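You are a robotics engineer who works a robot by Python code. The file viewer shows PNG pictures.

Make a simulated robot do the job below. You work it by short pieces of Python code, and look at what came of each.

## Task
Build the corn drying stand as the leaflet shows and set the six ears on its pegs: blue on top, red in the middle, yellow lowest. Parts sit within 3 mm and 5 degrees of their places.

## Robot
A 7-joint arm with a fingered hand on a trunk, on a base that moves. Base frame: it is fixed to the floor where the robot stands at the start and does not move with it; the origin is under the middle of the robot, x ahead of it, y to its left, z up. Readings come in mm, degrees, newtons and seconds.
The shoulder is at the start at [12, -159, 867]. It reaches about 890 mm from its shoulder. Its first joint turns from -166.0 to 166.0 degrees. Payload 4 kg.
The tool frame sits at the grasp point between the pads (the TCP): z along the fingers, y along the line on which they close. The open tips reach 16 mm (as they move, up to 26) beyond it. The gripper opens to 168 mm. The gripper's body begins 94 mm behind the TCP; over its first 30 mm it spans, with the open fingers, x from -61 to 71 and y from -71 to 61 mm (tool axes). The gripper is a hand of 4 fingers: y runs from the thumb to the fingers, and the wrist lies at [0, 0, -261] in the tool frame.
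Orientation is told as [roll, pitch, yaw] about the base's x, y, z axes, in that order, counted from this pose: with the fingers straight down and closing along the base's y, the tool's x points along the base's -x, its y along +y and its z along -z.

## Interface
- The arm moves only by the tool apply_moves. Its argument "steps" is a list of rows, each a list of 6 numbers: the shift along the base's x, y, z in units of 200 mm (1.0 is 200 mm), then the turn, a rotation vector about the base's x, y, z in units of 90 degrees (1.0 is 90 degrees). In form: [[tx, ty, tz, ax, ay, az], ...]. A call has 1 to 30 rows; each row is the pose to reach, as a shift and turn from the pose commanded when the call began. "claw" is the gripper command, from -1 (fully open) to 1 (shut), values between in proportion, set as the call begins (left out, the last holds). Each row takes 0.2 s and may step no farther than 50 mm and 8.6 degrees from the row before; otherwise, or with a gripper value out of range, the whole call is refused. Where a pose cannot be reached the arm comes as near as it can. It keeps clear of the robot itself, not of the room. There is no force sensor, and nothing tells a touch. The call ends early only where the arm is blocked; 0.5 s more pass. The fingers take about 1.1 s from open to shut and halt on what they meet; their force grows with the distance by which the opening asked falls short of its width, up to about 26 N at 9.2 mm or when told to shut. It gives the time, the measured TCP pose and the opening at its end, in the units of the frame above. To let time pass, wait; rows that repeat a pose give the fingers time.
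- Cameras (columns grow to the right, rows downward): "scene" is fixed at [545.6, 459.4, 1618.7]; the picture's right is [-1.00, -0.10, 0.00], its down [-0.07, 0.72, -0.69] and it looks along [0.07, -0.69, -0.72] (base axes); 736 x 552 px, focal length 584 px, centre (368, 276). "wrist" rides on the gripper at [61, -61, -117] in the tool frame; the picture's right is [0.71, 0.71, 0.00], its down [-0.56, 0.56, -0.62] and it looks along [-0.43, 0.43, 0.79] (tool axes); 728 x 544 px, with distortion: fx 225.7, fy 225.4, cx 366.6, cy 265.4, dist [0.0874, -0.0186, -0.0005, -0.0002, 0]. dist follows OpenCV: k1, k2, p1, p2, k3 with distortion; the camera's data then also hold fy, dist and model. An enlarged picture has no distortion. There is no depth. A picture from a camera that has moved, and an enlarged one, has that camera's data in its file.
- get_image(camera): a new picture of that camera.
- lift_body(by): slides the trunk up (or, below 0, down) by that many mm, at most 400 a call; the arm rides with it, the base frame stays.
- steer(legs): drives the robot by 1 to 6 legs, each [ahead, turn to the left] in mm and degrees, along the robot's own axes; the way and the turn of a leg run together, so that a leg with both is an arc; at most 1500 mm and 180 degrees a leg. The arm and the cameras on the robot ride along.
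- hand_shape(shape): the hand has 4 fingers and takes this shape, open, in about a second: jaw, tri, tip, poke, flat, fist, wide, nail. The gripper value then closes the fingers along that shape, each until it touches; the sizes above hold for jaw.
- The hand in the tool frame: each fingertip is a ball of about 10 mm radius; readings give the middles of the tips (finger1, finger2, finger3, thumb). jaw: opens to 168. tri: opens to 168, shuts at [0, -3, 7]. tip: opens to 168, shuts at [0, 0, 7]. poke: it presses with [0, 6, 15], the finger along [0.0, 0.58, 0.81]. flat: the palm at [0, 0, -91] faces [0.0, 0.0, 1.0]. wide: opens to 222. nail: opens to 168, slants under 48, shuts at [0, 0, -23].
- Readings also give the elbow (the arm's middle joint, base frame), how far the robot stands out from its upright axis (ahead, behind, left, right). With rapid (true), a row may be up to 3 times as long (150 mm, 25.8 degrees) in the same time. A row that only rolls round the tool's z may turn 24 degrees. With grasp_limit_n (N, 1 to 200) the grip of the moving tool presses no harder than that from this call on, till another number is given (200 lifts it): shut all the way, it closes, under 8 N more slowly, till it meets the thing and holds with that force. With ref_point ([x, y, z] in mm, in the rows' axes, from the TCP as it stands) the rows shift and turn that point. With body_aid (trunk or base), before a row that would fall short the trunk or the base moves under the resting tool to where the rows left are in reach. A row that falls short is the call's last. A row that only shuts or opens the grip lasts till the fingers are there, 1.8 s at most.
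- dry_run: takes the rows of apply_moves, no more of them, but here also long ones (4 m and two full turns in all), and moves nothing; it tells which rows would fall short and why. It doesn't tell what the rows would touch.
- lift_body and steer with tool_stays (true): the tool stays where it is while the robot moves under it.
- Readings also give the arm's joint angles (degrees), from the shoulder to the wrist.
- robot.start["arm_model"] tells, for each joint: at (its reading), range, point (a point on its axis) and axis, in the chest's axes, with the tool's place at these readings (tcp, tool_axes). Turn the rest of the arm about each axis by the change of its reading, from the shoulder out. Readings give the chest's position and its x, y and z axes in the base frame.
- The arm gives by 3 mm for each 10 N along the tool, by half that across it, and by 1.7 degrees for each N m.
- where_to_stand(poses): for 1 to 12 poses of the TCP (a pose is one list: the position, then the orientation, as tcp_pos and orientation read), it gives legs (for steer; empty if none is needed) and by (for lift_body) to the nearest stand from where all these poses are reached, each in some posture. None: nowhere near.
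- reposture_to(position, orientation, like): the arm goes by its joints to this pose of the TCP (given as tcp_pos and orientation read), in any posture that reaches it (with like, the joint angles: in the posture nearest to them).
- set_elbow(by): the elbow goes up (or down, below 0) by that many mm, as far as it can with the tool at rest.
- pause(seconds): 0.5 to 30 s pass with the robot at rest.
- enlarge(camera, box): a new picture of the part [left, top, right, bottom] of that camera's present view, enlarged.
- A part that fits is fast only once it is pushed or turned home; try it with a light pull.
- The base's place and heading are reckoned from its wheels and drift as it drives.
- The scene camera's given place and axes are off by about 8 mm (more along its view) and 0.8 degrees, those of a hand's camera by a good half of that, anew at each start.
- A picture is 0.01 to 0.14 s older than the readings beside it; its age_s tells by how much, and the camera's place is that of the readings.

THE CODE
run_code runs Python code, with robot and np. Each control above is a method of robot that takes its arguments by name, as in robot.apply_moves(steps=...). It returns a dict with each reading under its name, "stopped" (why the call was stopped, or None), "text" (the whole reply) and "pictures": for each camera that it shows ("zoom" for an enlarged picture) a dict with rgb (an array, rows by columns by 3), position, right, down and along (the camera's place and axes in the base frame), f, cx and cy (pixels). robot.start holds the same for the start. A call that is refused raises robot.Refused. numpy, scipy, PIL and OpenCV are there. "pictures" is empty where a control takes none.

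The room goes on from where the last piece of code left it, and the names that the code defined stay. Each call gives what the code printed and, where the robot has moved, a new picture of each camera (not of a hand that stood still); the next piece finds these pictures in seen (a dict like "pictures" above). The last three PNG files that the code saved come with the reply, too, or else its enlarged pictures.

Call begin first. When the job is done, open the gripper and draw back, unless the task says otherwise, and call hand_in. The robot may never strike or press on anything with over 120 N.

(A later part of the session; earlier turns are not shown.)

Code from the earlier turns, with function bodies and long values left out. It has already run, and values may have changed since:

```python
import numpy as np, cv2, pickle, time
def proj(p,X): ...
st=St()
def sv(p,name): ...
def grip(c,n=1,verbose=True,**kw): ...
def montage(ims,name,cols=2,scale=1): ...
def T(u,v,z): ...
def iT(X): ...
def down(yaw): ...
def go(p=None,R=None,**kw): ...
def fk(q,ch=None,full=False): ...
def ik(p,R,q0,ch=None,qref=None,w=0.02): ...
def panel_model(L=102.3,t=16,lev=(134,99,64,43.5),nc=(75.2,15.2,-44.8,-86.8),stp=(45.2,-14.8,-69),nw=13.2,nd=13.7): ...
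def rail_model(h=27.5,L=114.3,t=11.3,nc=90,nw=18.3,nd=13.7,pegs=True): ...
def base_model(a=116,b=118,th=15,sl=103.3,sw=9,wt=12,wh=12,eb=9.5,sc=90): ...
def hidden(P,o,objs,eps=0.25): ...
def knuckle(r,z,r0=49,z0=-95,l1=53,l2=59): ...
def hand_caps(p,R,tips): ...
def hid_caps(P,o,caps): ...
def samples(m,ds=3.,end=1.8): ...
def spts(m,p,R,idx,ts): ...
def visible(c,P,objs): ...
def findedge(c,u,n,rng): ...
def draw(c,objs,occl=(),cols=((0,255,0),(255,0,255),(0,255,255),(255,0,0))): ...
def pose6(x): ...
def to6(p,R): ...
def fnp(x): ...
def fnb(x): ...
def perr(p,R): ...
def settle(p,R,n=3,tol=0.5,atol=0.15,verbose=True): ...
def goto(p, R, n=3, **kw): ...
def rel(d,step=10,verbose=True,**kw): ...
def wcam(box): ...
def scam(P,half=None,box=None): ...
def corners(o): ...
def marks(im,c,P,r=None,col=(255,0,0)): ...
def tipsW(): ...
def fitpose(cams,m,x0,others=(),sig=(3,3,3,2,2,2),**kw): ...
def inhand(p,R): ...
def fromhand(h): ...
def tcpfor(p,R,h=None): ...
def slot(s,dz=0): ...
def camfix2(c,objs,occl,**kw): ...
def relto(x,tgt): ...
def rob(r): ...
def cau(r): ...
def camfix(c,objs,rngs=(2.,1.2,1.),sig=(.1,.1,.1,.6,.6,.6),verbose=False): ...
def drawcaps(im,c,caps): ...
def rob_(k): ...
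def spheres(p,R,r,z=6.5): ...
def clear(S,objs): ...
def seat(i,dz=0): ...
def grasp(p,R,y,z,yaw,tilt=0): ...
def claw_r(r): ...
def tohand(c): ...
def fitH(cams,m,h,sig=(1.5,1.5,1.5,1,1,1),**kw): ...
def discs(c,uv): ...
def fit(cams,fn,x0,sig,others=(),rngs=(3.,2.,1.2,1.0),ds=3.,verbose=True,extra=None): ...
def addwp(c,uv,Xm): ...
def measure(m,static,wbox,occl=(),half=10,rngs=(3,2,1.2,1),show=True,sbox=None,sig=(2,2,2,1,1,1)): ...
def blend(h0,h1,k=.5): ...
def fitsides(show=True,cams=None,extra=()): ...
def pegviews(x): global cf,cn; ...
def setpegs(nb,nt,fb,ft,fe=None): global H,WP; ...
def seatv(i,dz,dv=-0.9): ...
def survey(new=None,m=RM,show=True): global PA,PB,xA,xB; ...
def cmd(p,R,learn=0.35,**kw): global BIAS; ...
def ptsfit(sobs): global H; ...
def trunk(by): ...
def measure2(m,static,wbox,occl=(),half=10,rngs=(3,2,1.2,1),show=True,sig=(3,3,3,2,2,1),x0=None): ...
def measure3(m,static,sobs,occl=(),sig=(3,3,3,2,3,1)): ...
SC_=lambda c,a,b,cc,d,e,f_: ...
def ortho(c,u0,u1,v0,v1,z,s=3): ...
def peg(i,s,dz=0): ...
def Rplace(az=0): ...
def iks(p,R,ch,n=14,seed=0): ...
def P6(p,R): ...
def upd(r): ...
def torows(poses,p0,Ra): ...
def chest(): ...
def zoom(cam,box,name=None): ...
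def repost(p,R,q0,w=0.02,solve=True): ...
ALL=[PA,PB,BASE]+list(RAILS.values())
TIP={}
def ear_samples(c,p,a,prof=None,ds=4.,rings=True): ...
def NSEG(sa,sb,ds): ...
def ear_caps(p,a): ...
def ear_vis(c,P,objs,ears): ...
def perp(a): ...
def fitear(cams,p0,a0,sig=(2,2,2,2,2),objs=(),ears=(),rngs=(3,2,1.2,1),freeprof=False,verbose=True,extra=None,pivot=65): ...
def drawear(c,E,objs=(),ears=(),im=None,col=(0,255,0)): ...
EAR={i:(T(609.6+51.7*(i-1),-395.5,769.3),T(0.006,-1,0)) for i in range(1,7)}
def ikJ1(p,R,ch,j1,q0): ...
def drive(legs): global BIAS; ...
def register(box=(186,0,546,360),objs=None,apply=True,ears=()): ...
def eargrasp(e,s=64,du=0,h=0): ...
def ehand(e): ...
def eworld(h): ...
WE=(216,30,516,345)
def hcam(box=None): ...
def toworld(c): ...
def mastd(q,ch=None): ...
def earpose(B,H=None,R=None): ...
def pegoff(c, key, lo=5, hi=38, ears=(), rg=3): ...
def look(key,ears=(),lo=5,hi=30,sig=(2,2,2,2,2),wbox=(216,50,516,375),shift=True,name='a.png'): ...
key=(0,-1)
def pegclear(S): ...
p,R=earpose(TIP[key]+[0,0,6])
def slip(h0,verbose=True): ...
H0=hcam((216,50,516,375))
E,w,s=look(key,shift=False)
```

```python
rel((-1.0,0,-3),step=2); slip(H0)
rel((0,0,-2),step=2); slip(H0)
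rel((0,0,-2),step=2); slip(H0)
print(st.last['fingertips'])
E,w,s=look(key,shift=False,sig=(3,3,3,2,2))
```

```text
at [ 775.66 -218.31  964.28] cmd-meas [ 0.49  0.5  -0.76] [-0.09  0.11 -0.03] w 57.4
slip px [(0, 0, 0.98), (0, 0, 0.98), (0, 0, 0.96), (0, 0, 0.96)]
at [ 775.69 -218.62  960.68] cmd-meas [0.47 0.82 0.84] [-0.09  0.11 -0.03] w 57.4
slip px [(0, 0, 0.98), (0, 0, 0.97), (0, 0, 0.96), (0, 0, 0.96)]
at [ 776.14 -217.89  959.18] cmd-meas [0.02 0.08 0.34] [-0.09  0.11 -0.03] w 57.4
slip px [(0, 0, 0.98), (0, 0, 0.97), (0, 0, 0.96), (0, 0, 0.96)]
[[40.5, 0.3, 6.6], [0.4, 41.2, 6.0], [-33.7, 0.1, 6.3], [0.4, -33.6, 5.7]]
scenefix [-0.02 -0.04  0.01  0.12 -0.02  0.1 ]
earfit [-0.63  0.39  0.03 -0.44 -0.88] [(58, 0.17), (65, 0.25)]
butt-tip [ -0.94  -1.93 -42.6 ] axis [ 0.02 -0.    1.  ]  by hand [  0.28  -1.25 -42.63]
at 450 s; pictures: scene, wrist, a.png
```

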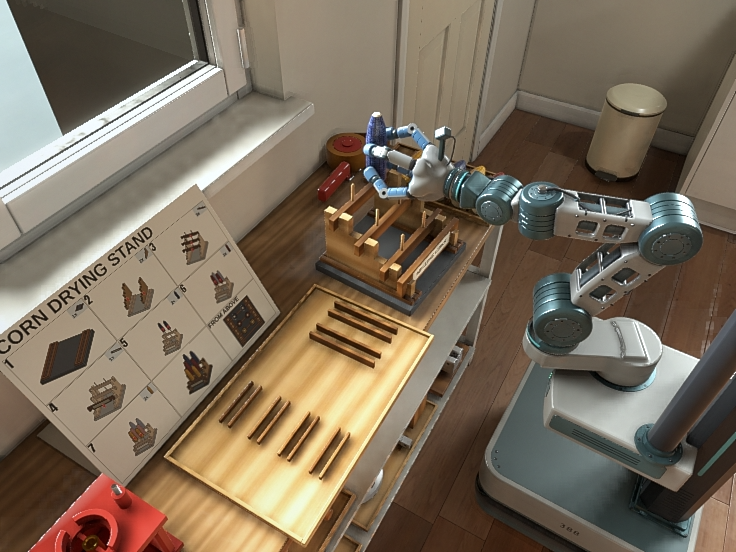

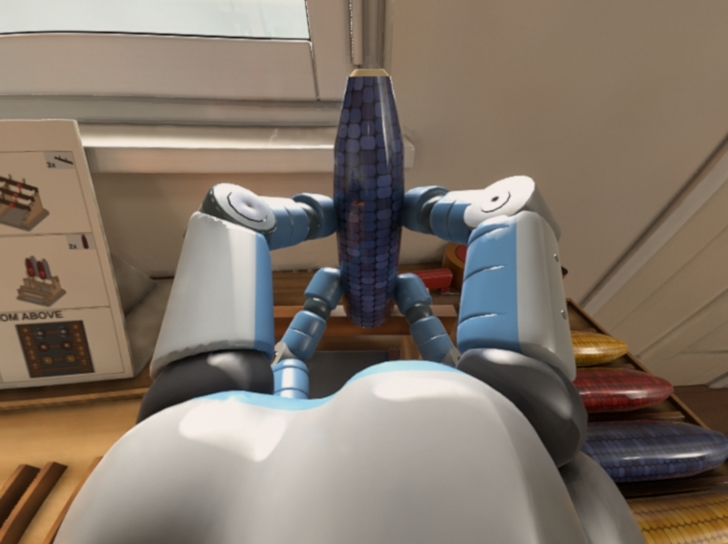

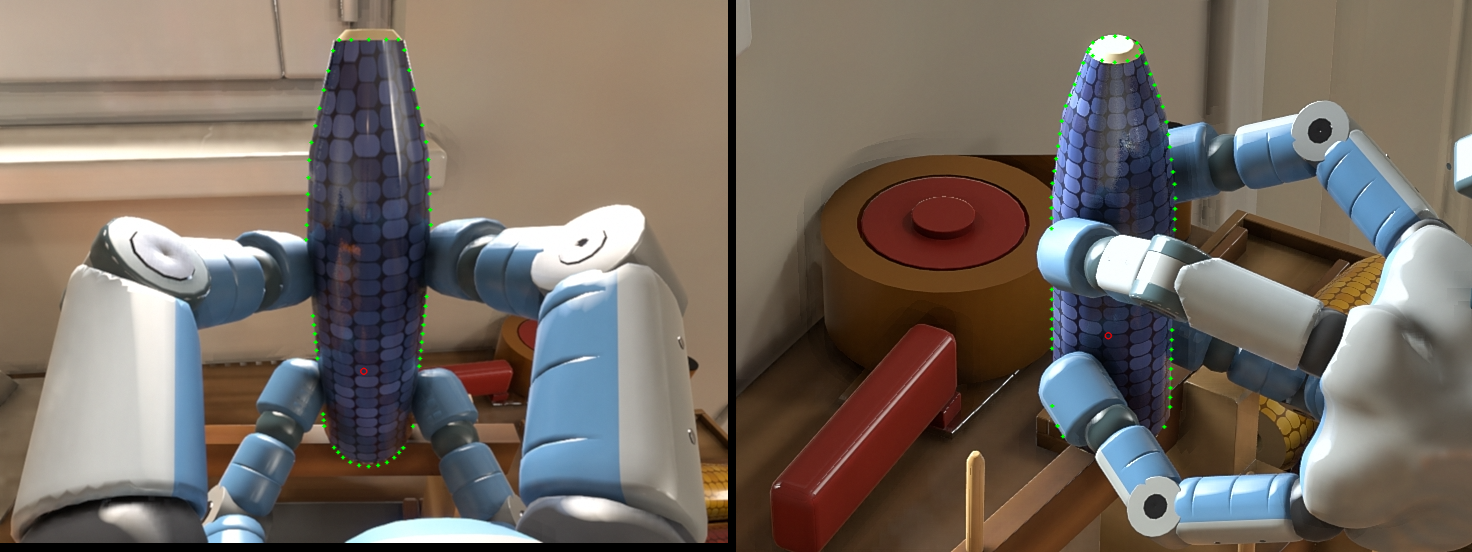

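```python
rel((0,0.5,-1.5),step=2); slip(H0); print(st.last['fingertips'],st.last['joint angles'])
s1=scam(np.array([TIP[key]-[0,0,55],TIP[key]+[0,0,115]]),half=8)
def imshift(a,b,c,P,half=22,rg=10):
    u=proj(c,P)[0].round().astype(int); A=cv2.cvtColor(a['rgb'],cv2.COLOR_RGB2GRAY).astype(np.float32); B=cv2.cvtColor(b['rgb'],cv2.COLOR_RGB2GRAY).astype(np.float32)
    x,y=u; y=max(y,half+rg); m=cv2.matchTemplate(B[y-half-rg:y+half+rg,x-half-rg:x+half+rg],A[y-half:y+half,x-half:x+half],cv2.TM_CCOEFF_NORMED); i,j=np.unravel_index(m.argmax(),m.shape)
    sub=lambda v,k: k+(.5*(v[k-1]-v[k+1])/(v[k-1]-2*v[k]+v[k+1]) if 0<k<len(v)-1 else 0)
    ppm=c['f']/((P-c['position'])@c['along']); return np.array([sub(m[i],j)-rg,sub(m[:,j],i)-rg])/ppm,round(float(m.max()),2)
rel((0,0,-1.5),step=2); slip(H0); print(st.last['fingertips'],st.last['joint angles'])
s2=scam(np.array([TIP[key]-[0,0,55],TIP[key]+[0,0,115]]),half=8)
print(imshift(s1,s2,s1,TIP[key]+[0,0,90]))
montage([s1,s2],'a.png')
```

```text
at [ 776.44 -217.33  959.08] cmd-meas [-0.28  0.02 -1.06] [0.12 0.24 0.03] w 57.6
slip px [(0, 0, 0.97), (0, 0, 0.98), (0, 0, 0.96), (0, 0, 0.95)]
[[40.5, 0.3, 6.6], [0.4, 41.2, 6.0], [-33.7, 0.1, 6.3], [0.4, -33.6, 5.7]] [-28.4, 7.6, -34.4, 133.1, 23.4, -6.7, 138.9]
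at [ 776.12 -217.35  958.98] cmd-meas [ 0.03  0.04 -2.46] [0.12 0.24 0.13] w 57.6
slip px [(0, 0, 0.96), (0, 0, 0.98), (0, 0, 0.96), (0, 0, 0.93)]
[[40.5, 0.3, 6.6], [0.4, 41.2, 6.0], [-33.7, 0.1, 6.3], [0.4, -33.6, 5.7]] [-28.4, 7.6, -34.5, 133.3, 23.3, -7.0, 138.9]
(array([0.58, 0.2 ]), 0.96)
at 452 s; pictures: scene, wrist, a.png
```

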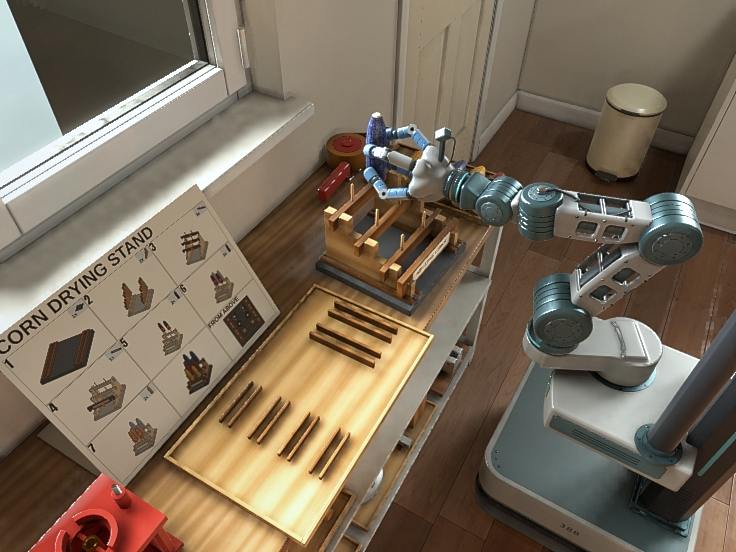

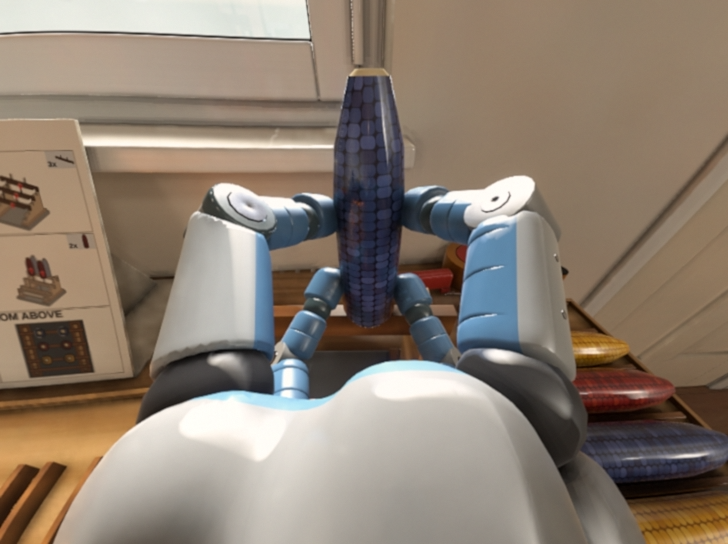

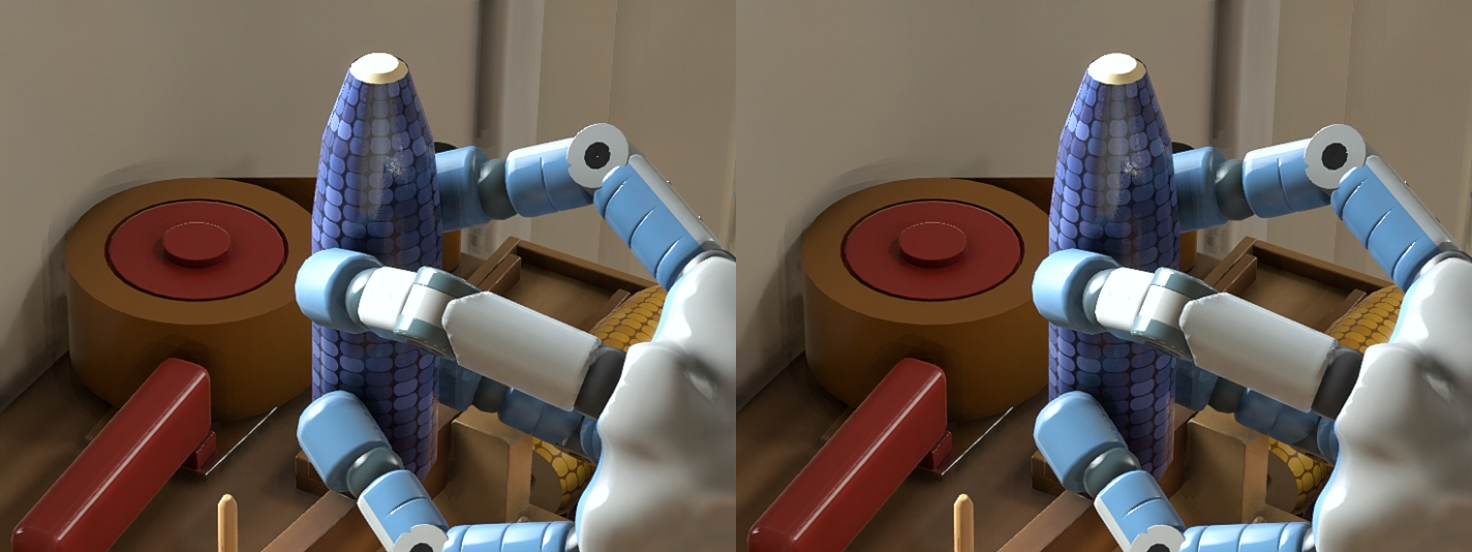

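```python
rel((0,0,2),step=2)
grip(claw_r(45),n=2); grip(claw_r(52),n=2)
s3=scam(np.array([TIP[key]-[0,0,55],TIP[key]+[0,0,115]]),half=8); print(imshift(s2,s3,s1,TIP[key]+[0,0,90]))
montage([hcam((216,50,516,375)),s3],'a.png')
```

```text
at [ 776.73 -217.75  959.08] cmd-meas [-0.57  0.44 -0.56] [0.01 0.1  0.17] w 57.6
t=453.9 pos [ 626.5 -511.1  959.4] ori [-87.9  44.6  64.2] w 73.3 stop=None [[44.5, -0.1, 6.3], [0.0, 46.5, 6.1], [-45.0, 0.9, 6.1], [-0.7, -45.7, 5.5]]
t=454.6 pos [ 626.5 -511.   959.4] ori [-87.9  44.6  64.2] w 84.7 stop=None [[52.3, 0.2, 6.4], [0.3, 51.1, 6.2], [-52.9, 0.2, 6.0], [0.0, -51.7, 6.6]]
(array([0.88, 0.56]), 0.97)
at 455 s; pictures: scene, wrist, a.png
```

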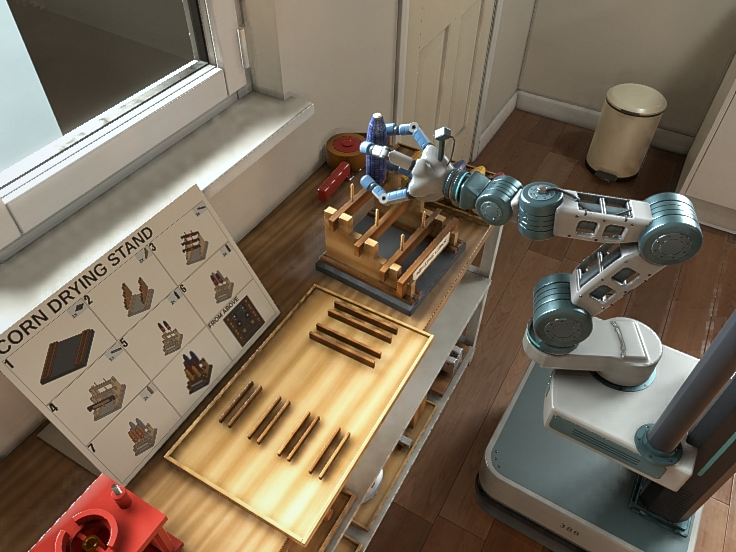

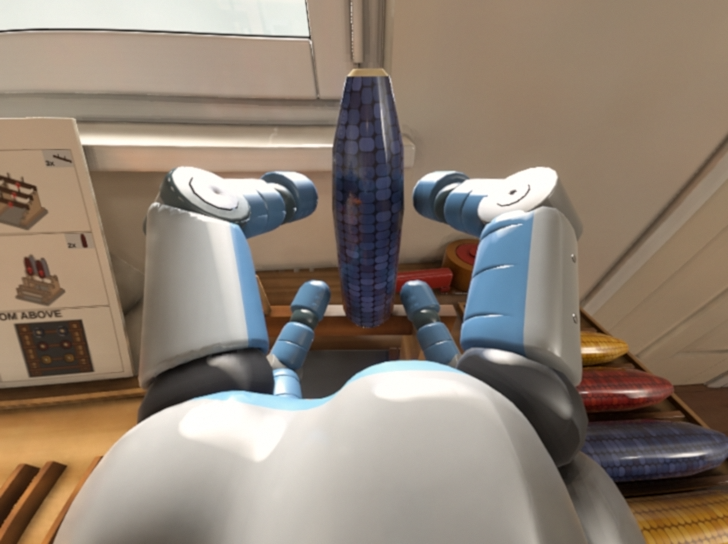

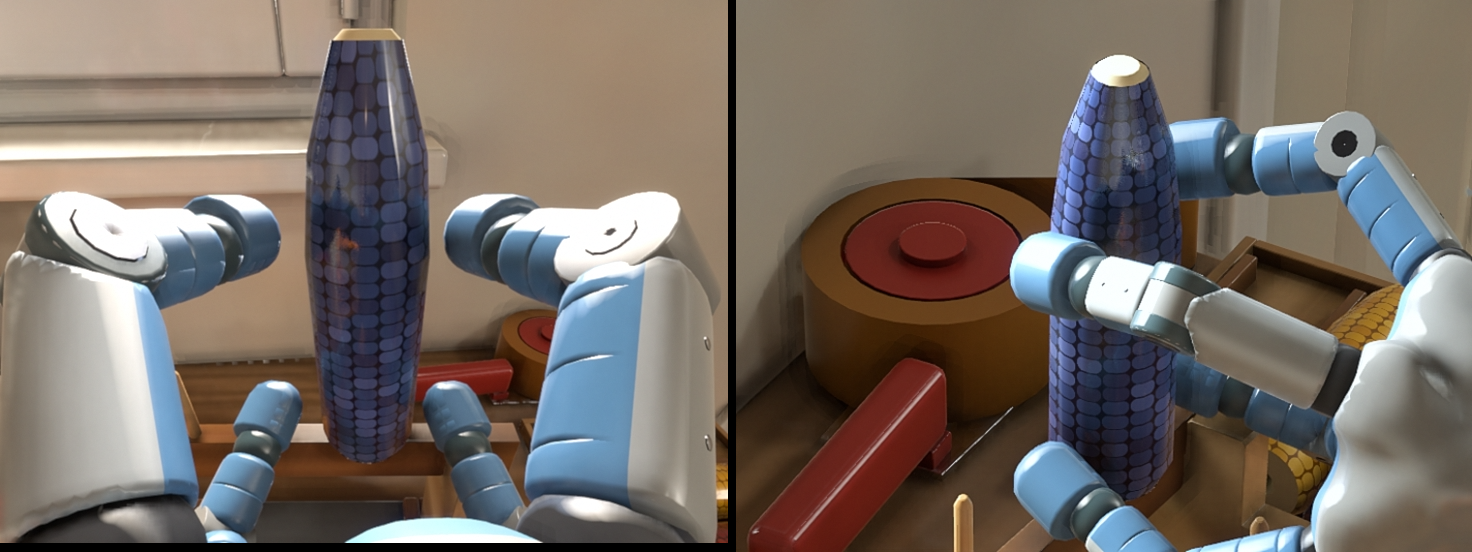

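```python
def back(d=45,lat=-1.5,up=8):
    z=st.cR[:,2].copy(); z[2]=0; z/=np.linalg.norm(z); side=np.cross([0,0,1.],z)
    p=st.cp.copy(); go(p-z*10+side*lat,st.cR,step=5,verbose=False); go(p-z*d+side*lat+[0,0,up],st.cR,step=10,verbose=False); print('at',iT(st.p),iT(st.cp-st.p),st.last['joint angles'])
back(48,up=25)
PLACED={}
def measure(key,name='a.png'):
    others=[e for k,e in PLACED.items() if k!=key]; ec=[k for x in others for k in ear_caps(*x)]
    e=(TIP[key]-[0,0,40],np.array([0,0,1.]))
    s=scam(np.array([TIP[key]-[0,0,75],e[0]+153*e[1]]),half=8); s['caps']=s['caps']+ec
    s2=dict(s); s2['caps']=s['caps']+list(ear_caps(*e)); s2,x=camfix(s2,ALL); s2['caps']=s['caps']
    w=toworld(hcam((216,50,516,375))); w['caps']=w['caps']+ec
    w2=dict(w); w2['caps']=w['caps']+list(ear_caps(*e)); w2,x=camfix(w2,ALL,sig=(.1,.1,.1,1.5,1.5,1)); w2['caps']=w['caps']; print('wristfix',iT(x[3:]))
    E=fitear([w2,s2],e[0],e[1],sig=(2,2,2,2,2),objs=ALL)
    print('butt-seat',iT(E[0]-e[0]),'tilt deg',np.degrees(iT(E[1])[:2]))
    montage([drawear(w2,[E],ALL),drawear(s2,[E],ALL)],name); return E
PLACED[key]=measure(key)
```

```text
at [ 727.4  -215.58  984.08] [ 0.77  0.04 -0.56] [-33.5, 9.1, -44.3, 132.9, 26.9, 2.8, 134.7]
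wristfix [-0.45  1.87  0.57]
earfit [ 0.03  1.   -1.82  0.29 -0.01] [(85, 0.2), (71, 0.17)]
butt-seat [-0.82 -0.68 -1.82] tilt deg [-0.11  0.27]
at 458 s; pictures: scene, wrist, a.png
```

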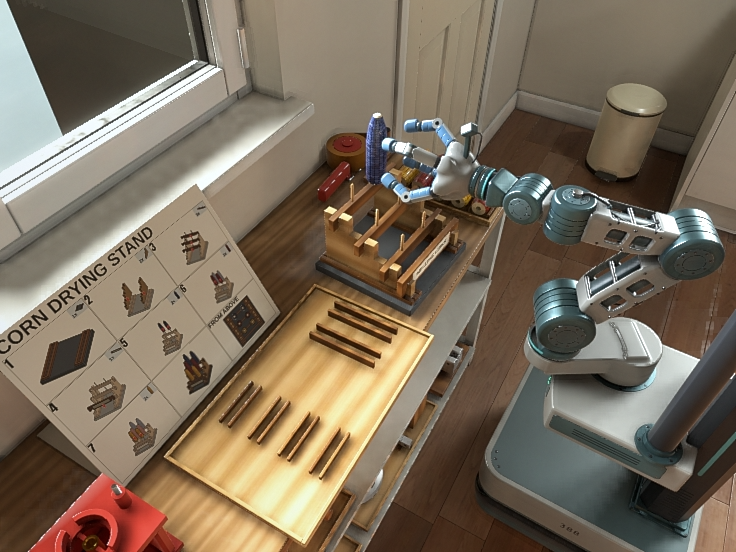

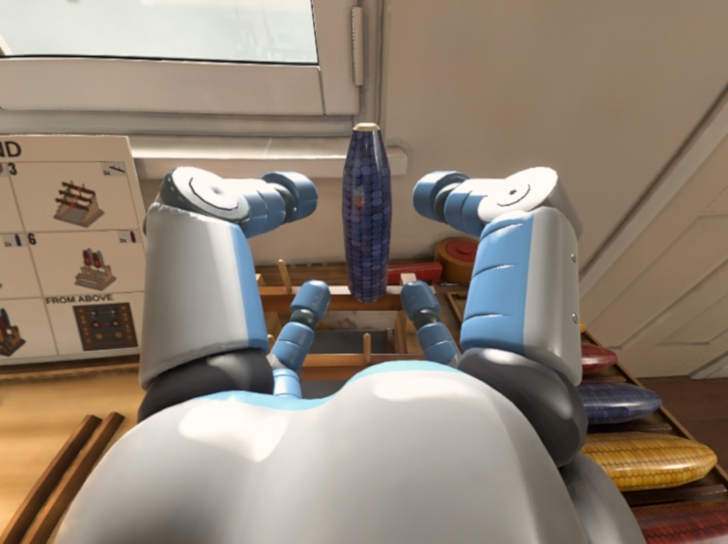

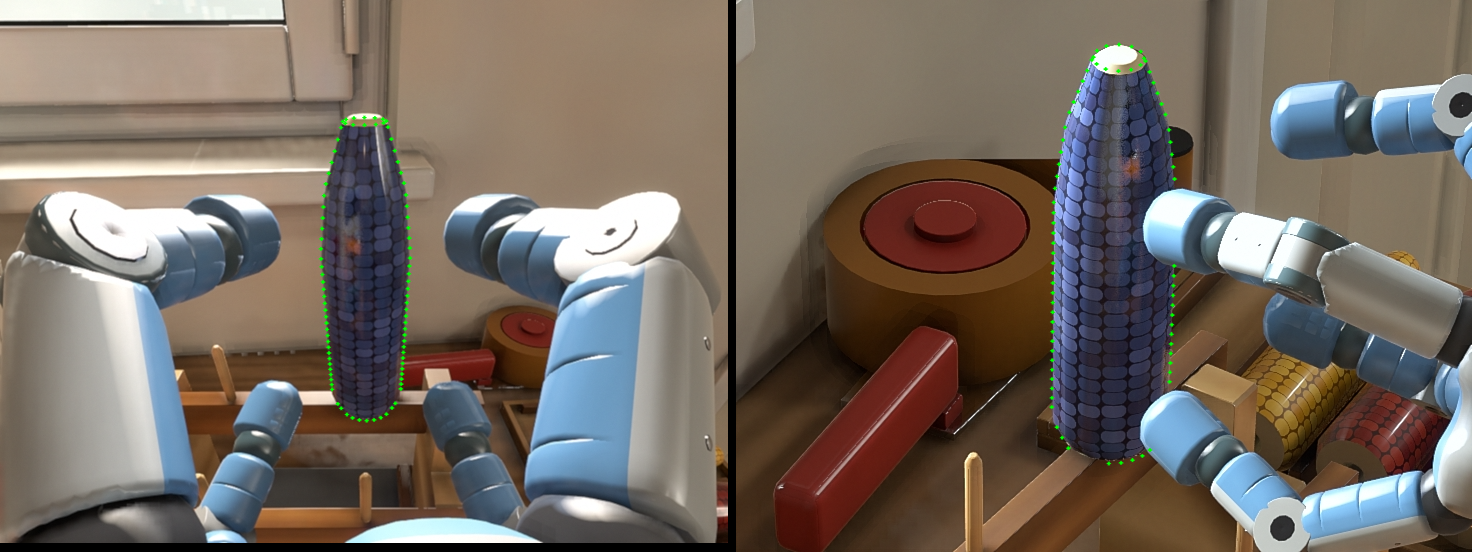

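```python
trunk(320)
def pathcheck(q1,n=13):
    q0=np.array(st.last['joint angles']); out=[]
    for s in np.linspace(0,1,n):
        a,B=fk(q0+(q1-q0)*s); S=spheres(a,B,52); low=(S[:,2]-S[:,3]).min()
        d=min([np.min(np.sqrt((S[:,0]-e[0][0])**2+(S[:,1]-e[0][1])**2+np.maximum(S[:,2]-e[0][2]-153,0)**2)-S[:,3]-21) for e in PLACED.values()])
        out.append((*iT(a).round(),round(low),round(d)))
    print(np.array(out).astype(int).T)
QP=np.array([30.6,-22.4,11.3,104.3,0,64.2,-144.8])
pv=T(700,-460,1020); q1,e=ik(pv,down(45),QP); print(q1.round(),e); pathcheck(q1)
```

```text
trunk [ 727.56 -214.43 1303.28] cmd-meas [ 0.61 -1.12  0.24] None
[  30.  -21.    9.   93.   -0.   78. -146.] 0.003710045104272489
[[ 727  749  767  780  789  792  791  786  776  762  745  724  700]
 [-214 -227 -243 -260 -279 -300 -321 -344 -367 -390 -413 -437 -460]
 [1305 1278 1250 1221 1193 1165 1138 1113 1089 1068 1049 1033 1020]
 [1240 1203 1178 1160 1140 1106 1082 1066 1048 1028 1016 1007 1000]
 [ 193  148  117  107   73   61   60   52   83   84  100  143  157]]
at 462 s; pictures: scene, wrist
```

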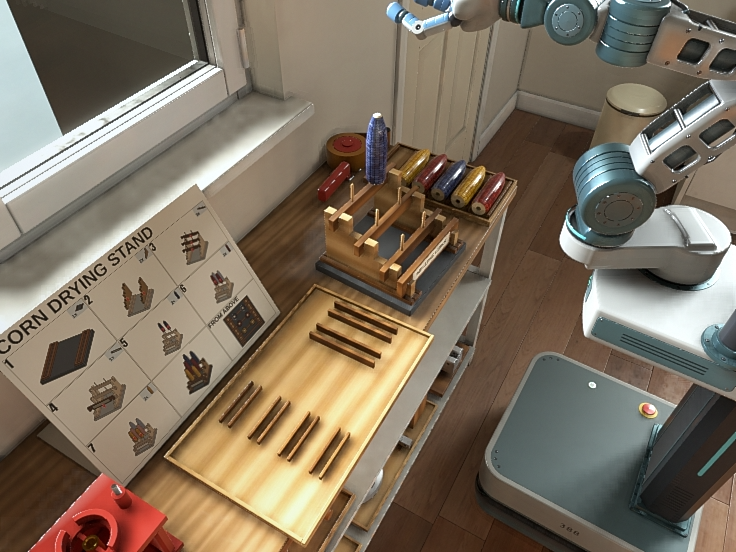

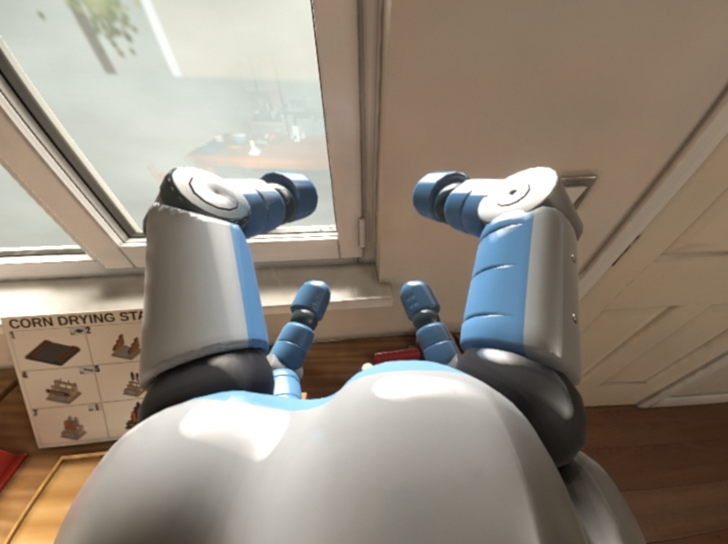

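```python
pv=T(690,-470,1120); q1,e=ik(pv,down(45),QP); print(q1.round(),e); pathcheck(q1)
repost(pv,down(45),q1)
grip(claw_r(44.5))
cmd(T(713,-461,880),down(45),step=30); print(st.last['joint angles'])
print({k:(iT(e[0]),iT(e[1])) for k,e in EAR.items()} if isinstance(EAR,dict) else [(iT(e[0]),iT(e[1])) for e in EAR])
```

```text
[  30.  -17.    9.   73.    0.   98. -149.] 0.012029022175932316
[[ 727  748  764  776  784  787  785  779  769  755  736  715  690]
 [-214 -229 -244 -261 -280 -300 -321 -344 -368 -392 -418 -444 -470]
 [1305 1285 1265 1244 1224 1205 1187 1170 1155 1143 1133 1125 1120]
 [1240 1211 1194 1183 1172 1147 1131 1123 1115 1103 1099 1099 1100]
 [ 193  155  132  129  105   94  104   92  109  120  134  172  194]]
ik [  30.  -17.    9.   73.    0.   98. -149.] 0.0
at [ 691.34 -470.1  1120.88] [30.1, -18.2, 9.2, 72.8, -0.4, 98.1, -148.1] [-1.34  0.1  -0.88] None
t=468.3 pos [ 449.1 -709.8 1121.2] ori [ 0.1  0.2 21.9] w 68.9 stop=None [[43.7, -0.4, 7.3], [0.1, 44.2, 7.3], [-43.1, 0.2, 6.9], [-0.1, -43.5, 6.7]]
at [ 712.95 -462.92  879.08] target-meas [0.05 1.92 0.92] [ 0.07 -0.21 -0.07] w 69.4
[39.1, -32.7, 22.9, 103.4, 0.1, 53.9, -143.0]
{1: (array([ 609.68, -398.23,  767.73]), array([-0., -1., -0.])), 2: (array([ 661.59, -397.37,  768.18]), array([ 0.  , -1.  , -0.01])), 3: (array([ 713.24, -396.95,  768.5 ]), array([ 0.01, -1.  , -0.02])), 4: (array([ 765.22, -396.71,  768.6 ]), array([ 0.01, -1.  , -0.02])), 5: (array([ 817.29, -396.46,  768.58]), array([ 0.01, -1.  , -0.02])), 6: (array([ 868.96, -396.31,  768.97]), array([ 0.  , -1.  , -0.01]))}
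at 471 s; pictures: scene, wrist
```

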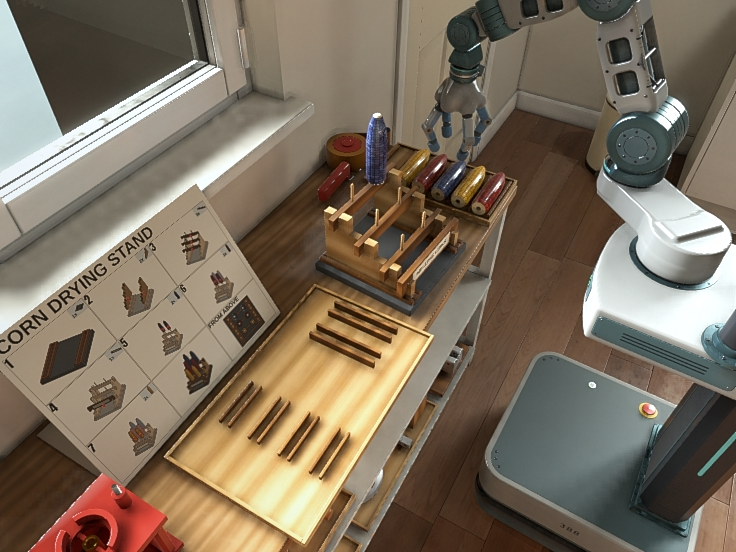

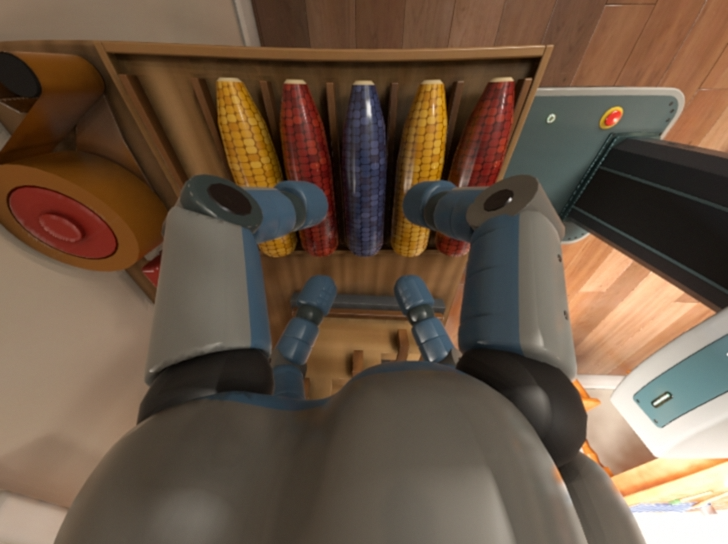

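```python
grip(claw_r(38.5))
G,RG=eargrasp(EAR[3],64,0,45); cmd(G,RG,step=20)
def fitlane(ids,name='a.png',sig=(3,1,2,1,1)):
    w=toworld(hcam(WE)); out={}
    for i in ids:
        out[i]=fitear([w],*EAR[i],sig=sig,ears=[EAR[j] for j in EAR if j!=i],rngs=(4,2.5,1.2,1)); print(i,iT(out[i][0]),iT(out[i][1]),'mid',iT(out[i][0]+64*out[i][1]))
    sv(drawear(w,list(out.values())),name); return out
EAR.pop(6); EAR[5]=(EAR[5][0]+T(-5.8,0,0),EAR[5][1])
o=fitlane([2,3,4])
```

```text
t=471.6 pos [ 471.7 -711.6  879.4] ori [ 0.1  0.2 21.9] w 57.3 stop=None [[36.9, -0.2, 5.7], [-0.6, 37.4, 7.4], [-37.2, 0.5, 5.3], [-0.3, -38.7, 6.7]]
at [ 713.65 -462.51  816.58] target-meas [-0.05  1.57  2.74] [ 0.07 -0.35 -0.25] w 58.1
earfit [ 0.99 -0.24  0.92  0.1   0.23] [(54, 0.15)]
2 [ 660.72 -398.3   768.67] [ 0.   -1.   -0.01] mid [ 660.72 -462.3   767.86]
earfit [ 1.2   0.31 -0.61  0.12 -2.04] [(86, 0.23)]
3 [ 712.17 -396.34  765.88] [ 0.   -1.    0.02] mid [ 712.4  -460.33  766.99]
earfit [ 1.35 -0.45 -0.73  0.17 -1.16] [(60, 0.12)]
4 [ 764.06 -395.99  767.75] [ 0.01 -1.   -0.  ] mid [ 764.48 -459.99  767.7 ]
at 473 s; pictures: scene, wrist, a.png
```

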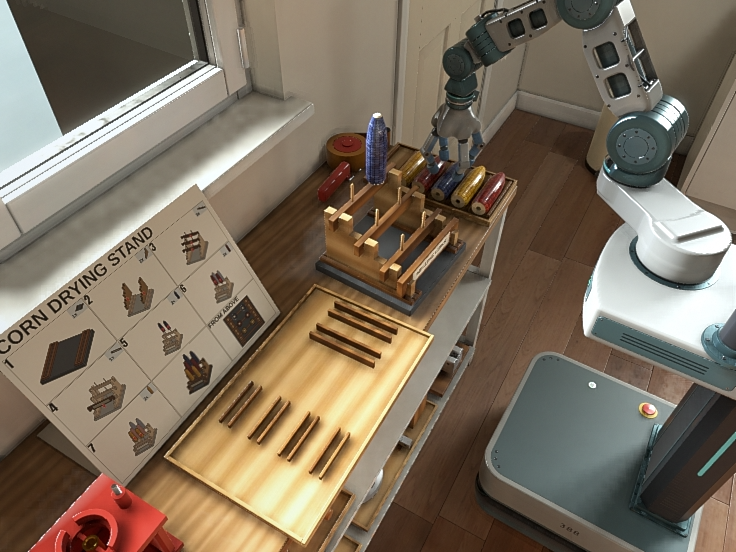

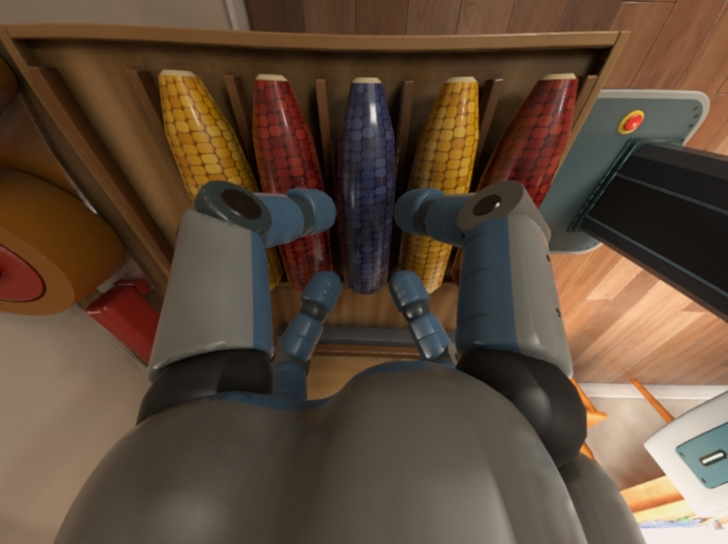

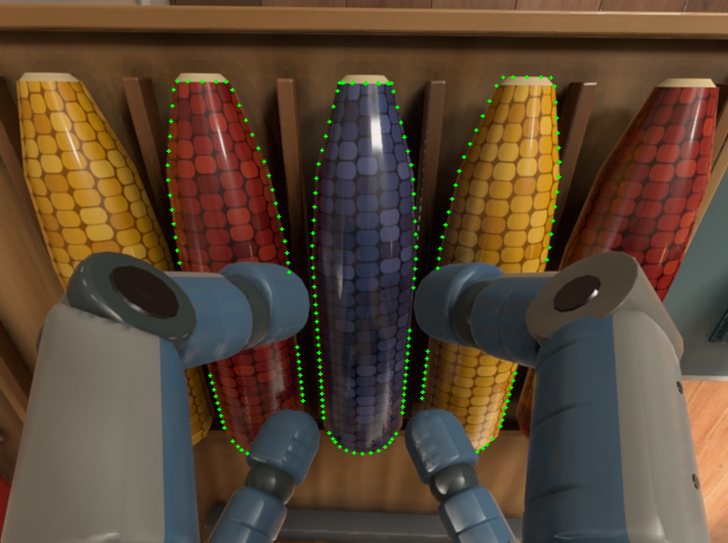

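```python
G,RG=eargrasp(EAR[3],64,-1,24); cmd(G,RG,step=8)
for h in (19,16,13.5,11.5):
    G,RG=eargrasp(EAR[3],64,-1,h); cmd(G,RG,step=2,learn=0); print(h,st.last['fingertips'])
o=fitlane([2,3,4],sig=(5,1,2,2,1))
```

```text
at [ 713.01 -460.5   796.98] target-meas [-0.41 -0.44  1.34] [ 0.07 -0.35 -0.25] w 58.1
at [ 714.05 -461.14  792.18] target-meas [-1.45  0.21  1.14] [ 0.07 -0.35 -0.25] w 58.0
19 [[38.5, 0.4, 6.6], [-0.1, 38.0, 7.1], [-39.3, 0.2, 7.2], [-0.7, -38.7, 7.2]]
at [ 712.47 -459.75  791.38] target-meas [ 0.13 -1.18 -1.06] [ 0.07 -0.35 -0.25] w 58.4
16 [[38.4, 0.0, 5.4], [0.3, 37.5, 6.5], [-39.3, 0.2, 7.2], [0.3, -38.1, 6.5]]
at [ 713.3  -460.92  788.08] target-meas [-0.7  -0.02 -0.26] [ 0.14 -0.28 -0.25] w 58.9
13.5 [[38.3, 0.7, 6.4], [0.3, 37.5, 6.5], [-38.9, 0.8, 6.2], [0.3, -38.8, 7.3]]
at [ 713.45 -460.53  787.18] target-meas [-0.86 -0.41 -1.36] [ 0.07 -0.21 -0.25] w 58.8
11.5 [[38.3, 0.7, 6.4], [-0.8, 38.1, 7.5], [-38.9, 0.8, 6.2], [0.3, -38.8, 7.3]]
earfit [ 3.94  0.51 -0.59 -1.27  0.51] [(30, 0.15)]
2 [ 656.2  -396.81  768.26] [ 0.02 -1.   -0.02] mid [ 657.74 -460.78  767.13]
earfit [ 0.15 -0.07 -0.43  0.06 -0.53] [(59, 0.22)]
3 [ 713.16 -396.51  767.97] [ 0.   -1.   -0.01] mid [ 713.45 -460.51  767.39]
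earfit [-2.18  0.55 -0.33  2.59 -0.49] [(32, 0.24)]
4 [ 770.33 -396.38  767.51] [-0.04 -1.   -0.01] mid [ 768.06 -460.34  766.71]
at 479 s; pictures: scene, wrist, a.png
```

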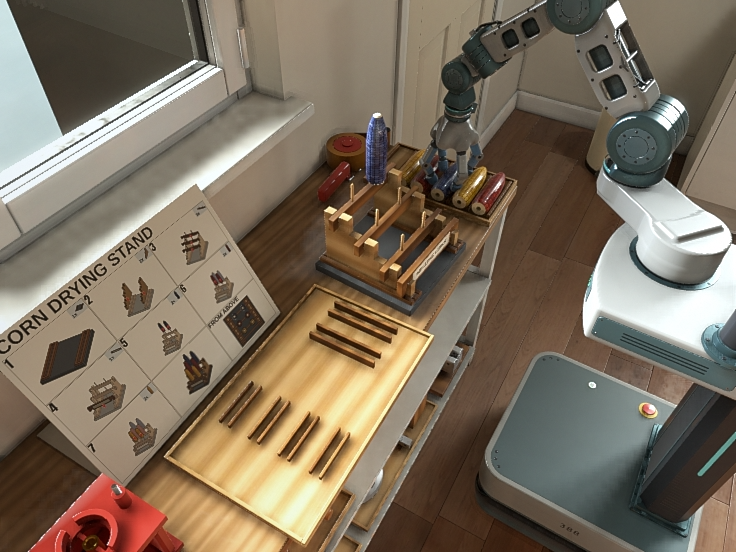

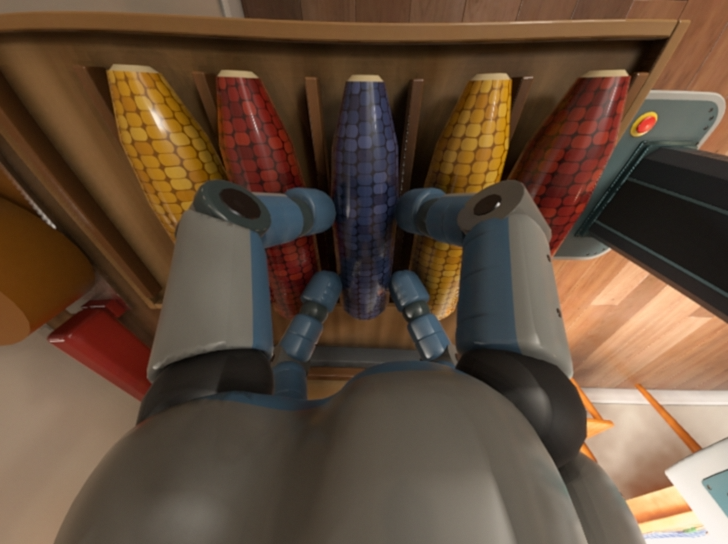

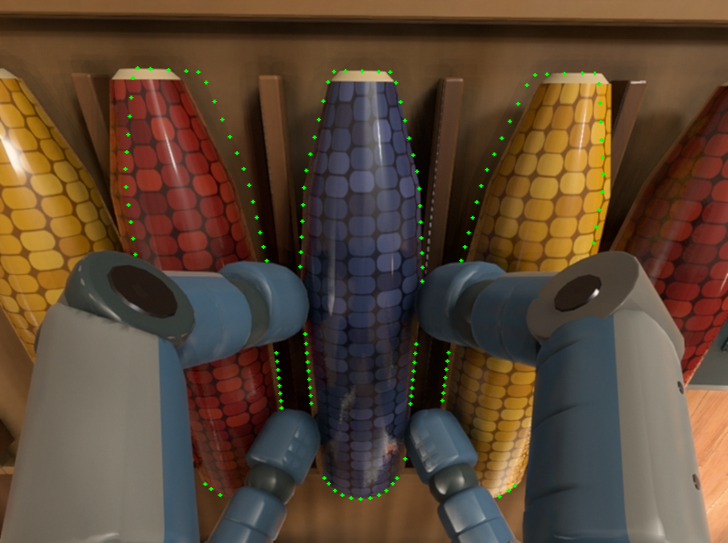

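```python
rel((0,0,-2),step=2); print(st.last['fingertips'])
rel((0,0,-1.5),step=2); print(st.last['fingertips'])
```

```text
at [ 714.79 -462.13  786.18] cmd-meas [-2.47  1.31 -2.52] [-0.14 -0.14 -0.15] w 58.4
[[38.3, 0.7, 6.4], [-0.8, 38.1, 7.5], [-39.5, 1.3, 7.6], [0.3, -38.8, 7.3]]
at [ 714.94 -461.96  785.78] cmd-meas [-2.62  1.14 -3.62] [ 0.07  0.07 -0.05] w 58.1
[[38.3, -0.1, 7.6], [-0.8, 38.1, 7.5], [-39.5, 1.3, 7.6], [0.3, -38.8, 7.3]]
at 480 s; pictures: scene, wrist
```

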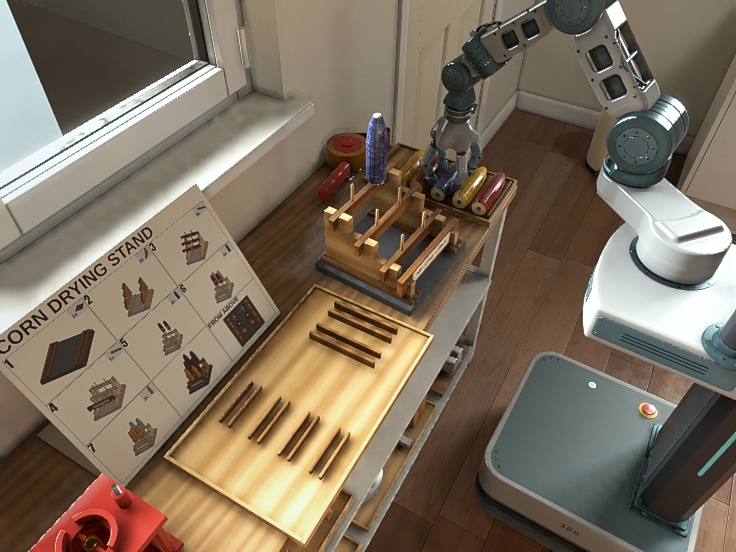

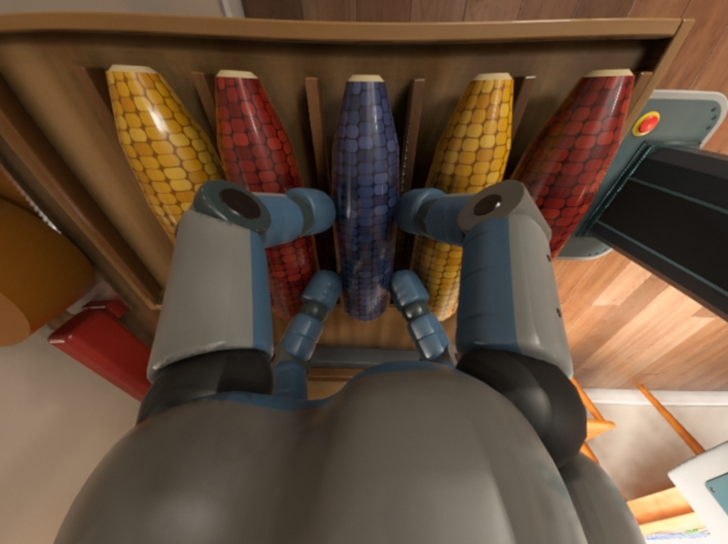

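```python
grip(1.0,n=2,grasp_limit_n=15)
rel((0.8,0,3),step=2); H0=hcam((216,50,516,375)); print(st.last['fingertips'])
rel((0,0,12),step=4); print(st.last['fingertips']); slip(H0)
upd(robot.pause(seconds=4)); h=slip(H0); print(st.last['fingertips'])
HEAR=fitear([h],*ehand((EAR[3][0]+[0,0,12],EAR[3][1])),sig=(3,3,3,3,3)); print(HEAR)
e=eworld(HEAR); s=scam(np.array([e[0],e[0]+153*e[1]]),half=20); montage([drawear(h,[HEAR]),drawear(s,[e])],'a.png')
```

```text
t=480.4 pos [ 472.4 -708.6  785.9] ori [-0.1  0.1 22.2] w 58.4 stop=None [[36.9, 0.0, 6.2], [-0.2, 35.7, 5.4], [-37.2, -0.3, 5.3], [0.0, -36.1, 6.3]]
at [ 712.59 -460.03  785.38] cmd-meas [ 0.53 -0.79 -0.22] [ 0.14 -0.14 -0.15] w 57.7
[[36.1, -0.4, 6.0], [-0.2, 35.7, 5.4], [-37.2, -0.3, 5.3], [0.0, -36.1, 6.3]]
at [ 713.94 -459.88  797.48] cmd-meas [-0.82 -0.94 -0.32] [ 0.14 -0.14 -0.15] w 38.8
[[28.7, -0.3, 7.5], [-0.2, 28.2, 6.3], [-29.2, 0.4, 7.0], [-0.5, -28.7, 7.1]]
slip px [(-1, -7, 0.95), (-1, -14, 0.87), (1, -9, 0.46), (-1, -14, 0.78)]
slip px [(5, -8, 0.94), (5, -14, 0.74), (10, 10, 0.15), (5, -14, 0.37)]
[[7.7, 0.3, 1.0], [-0.1, 11.3, 2.7], [-8.5, 0.3, 1.2], [0.2, -12.8, 3.1]]
earfit [-1.23 -8.74  0.31 -0.26 -3.74] [(41, 0.14)]
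(array([-43.62,  45.5 ,  24.85]), array([ 0.71, -0.7 ,  0.09]))
at 487 s; pictures: scene, wrist, a.png
```

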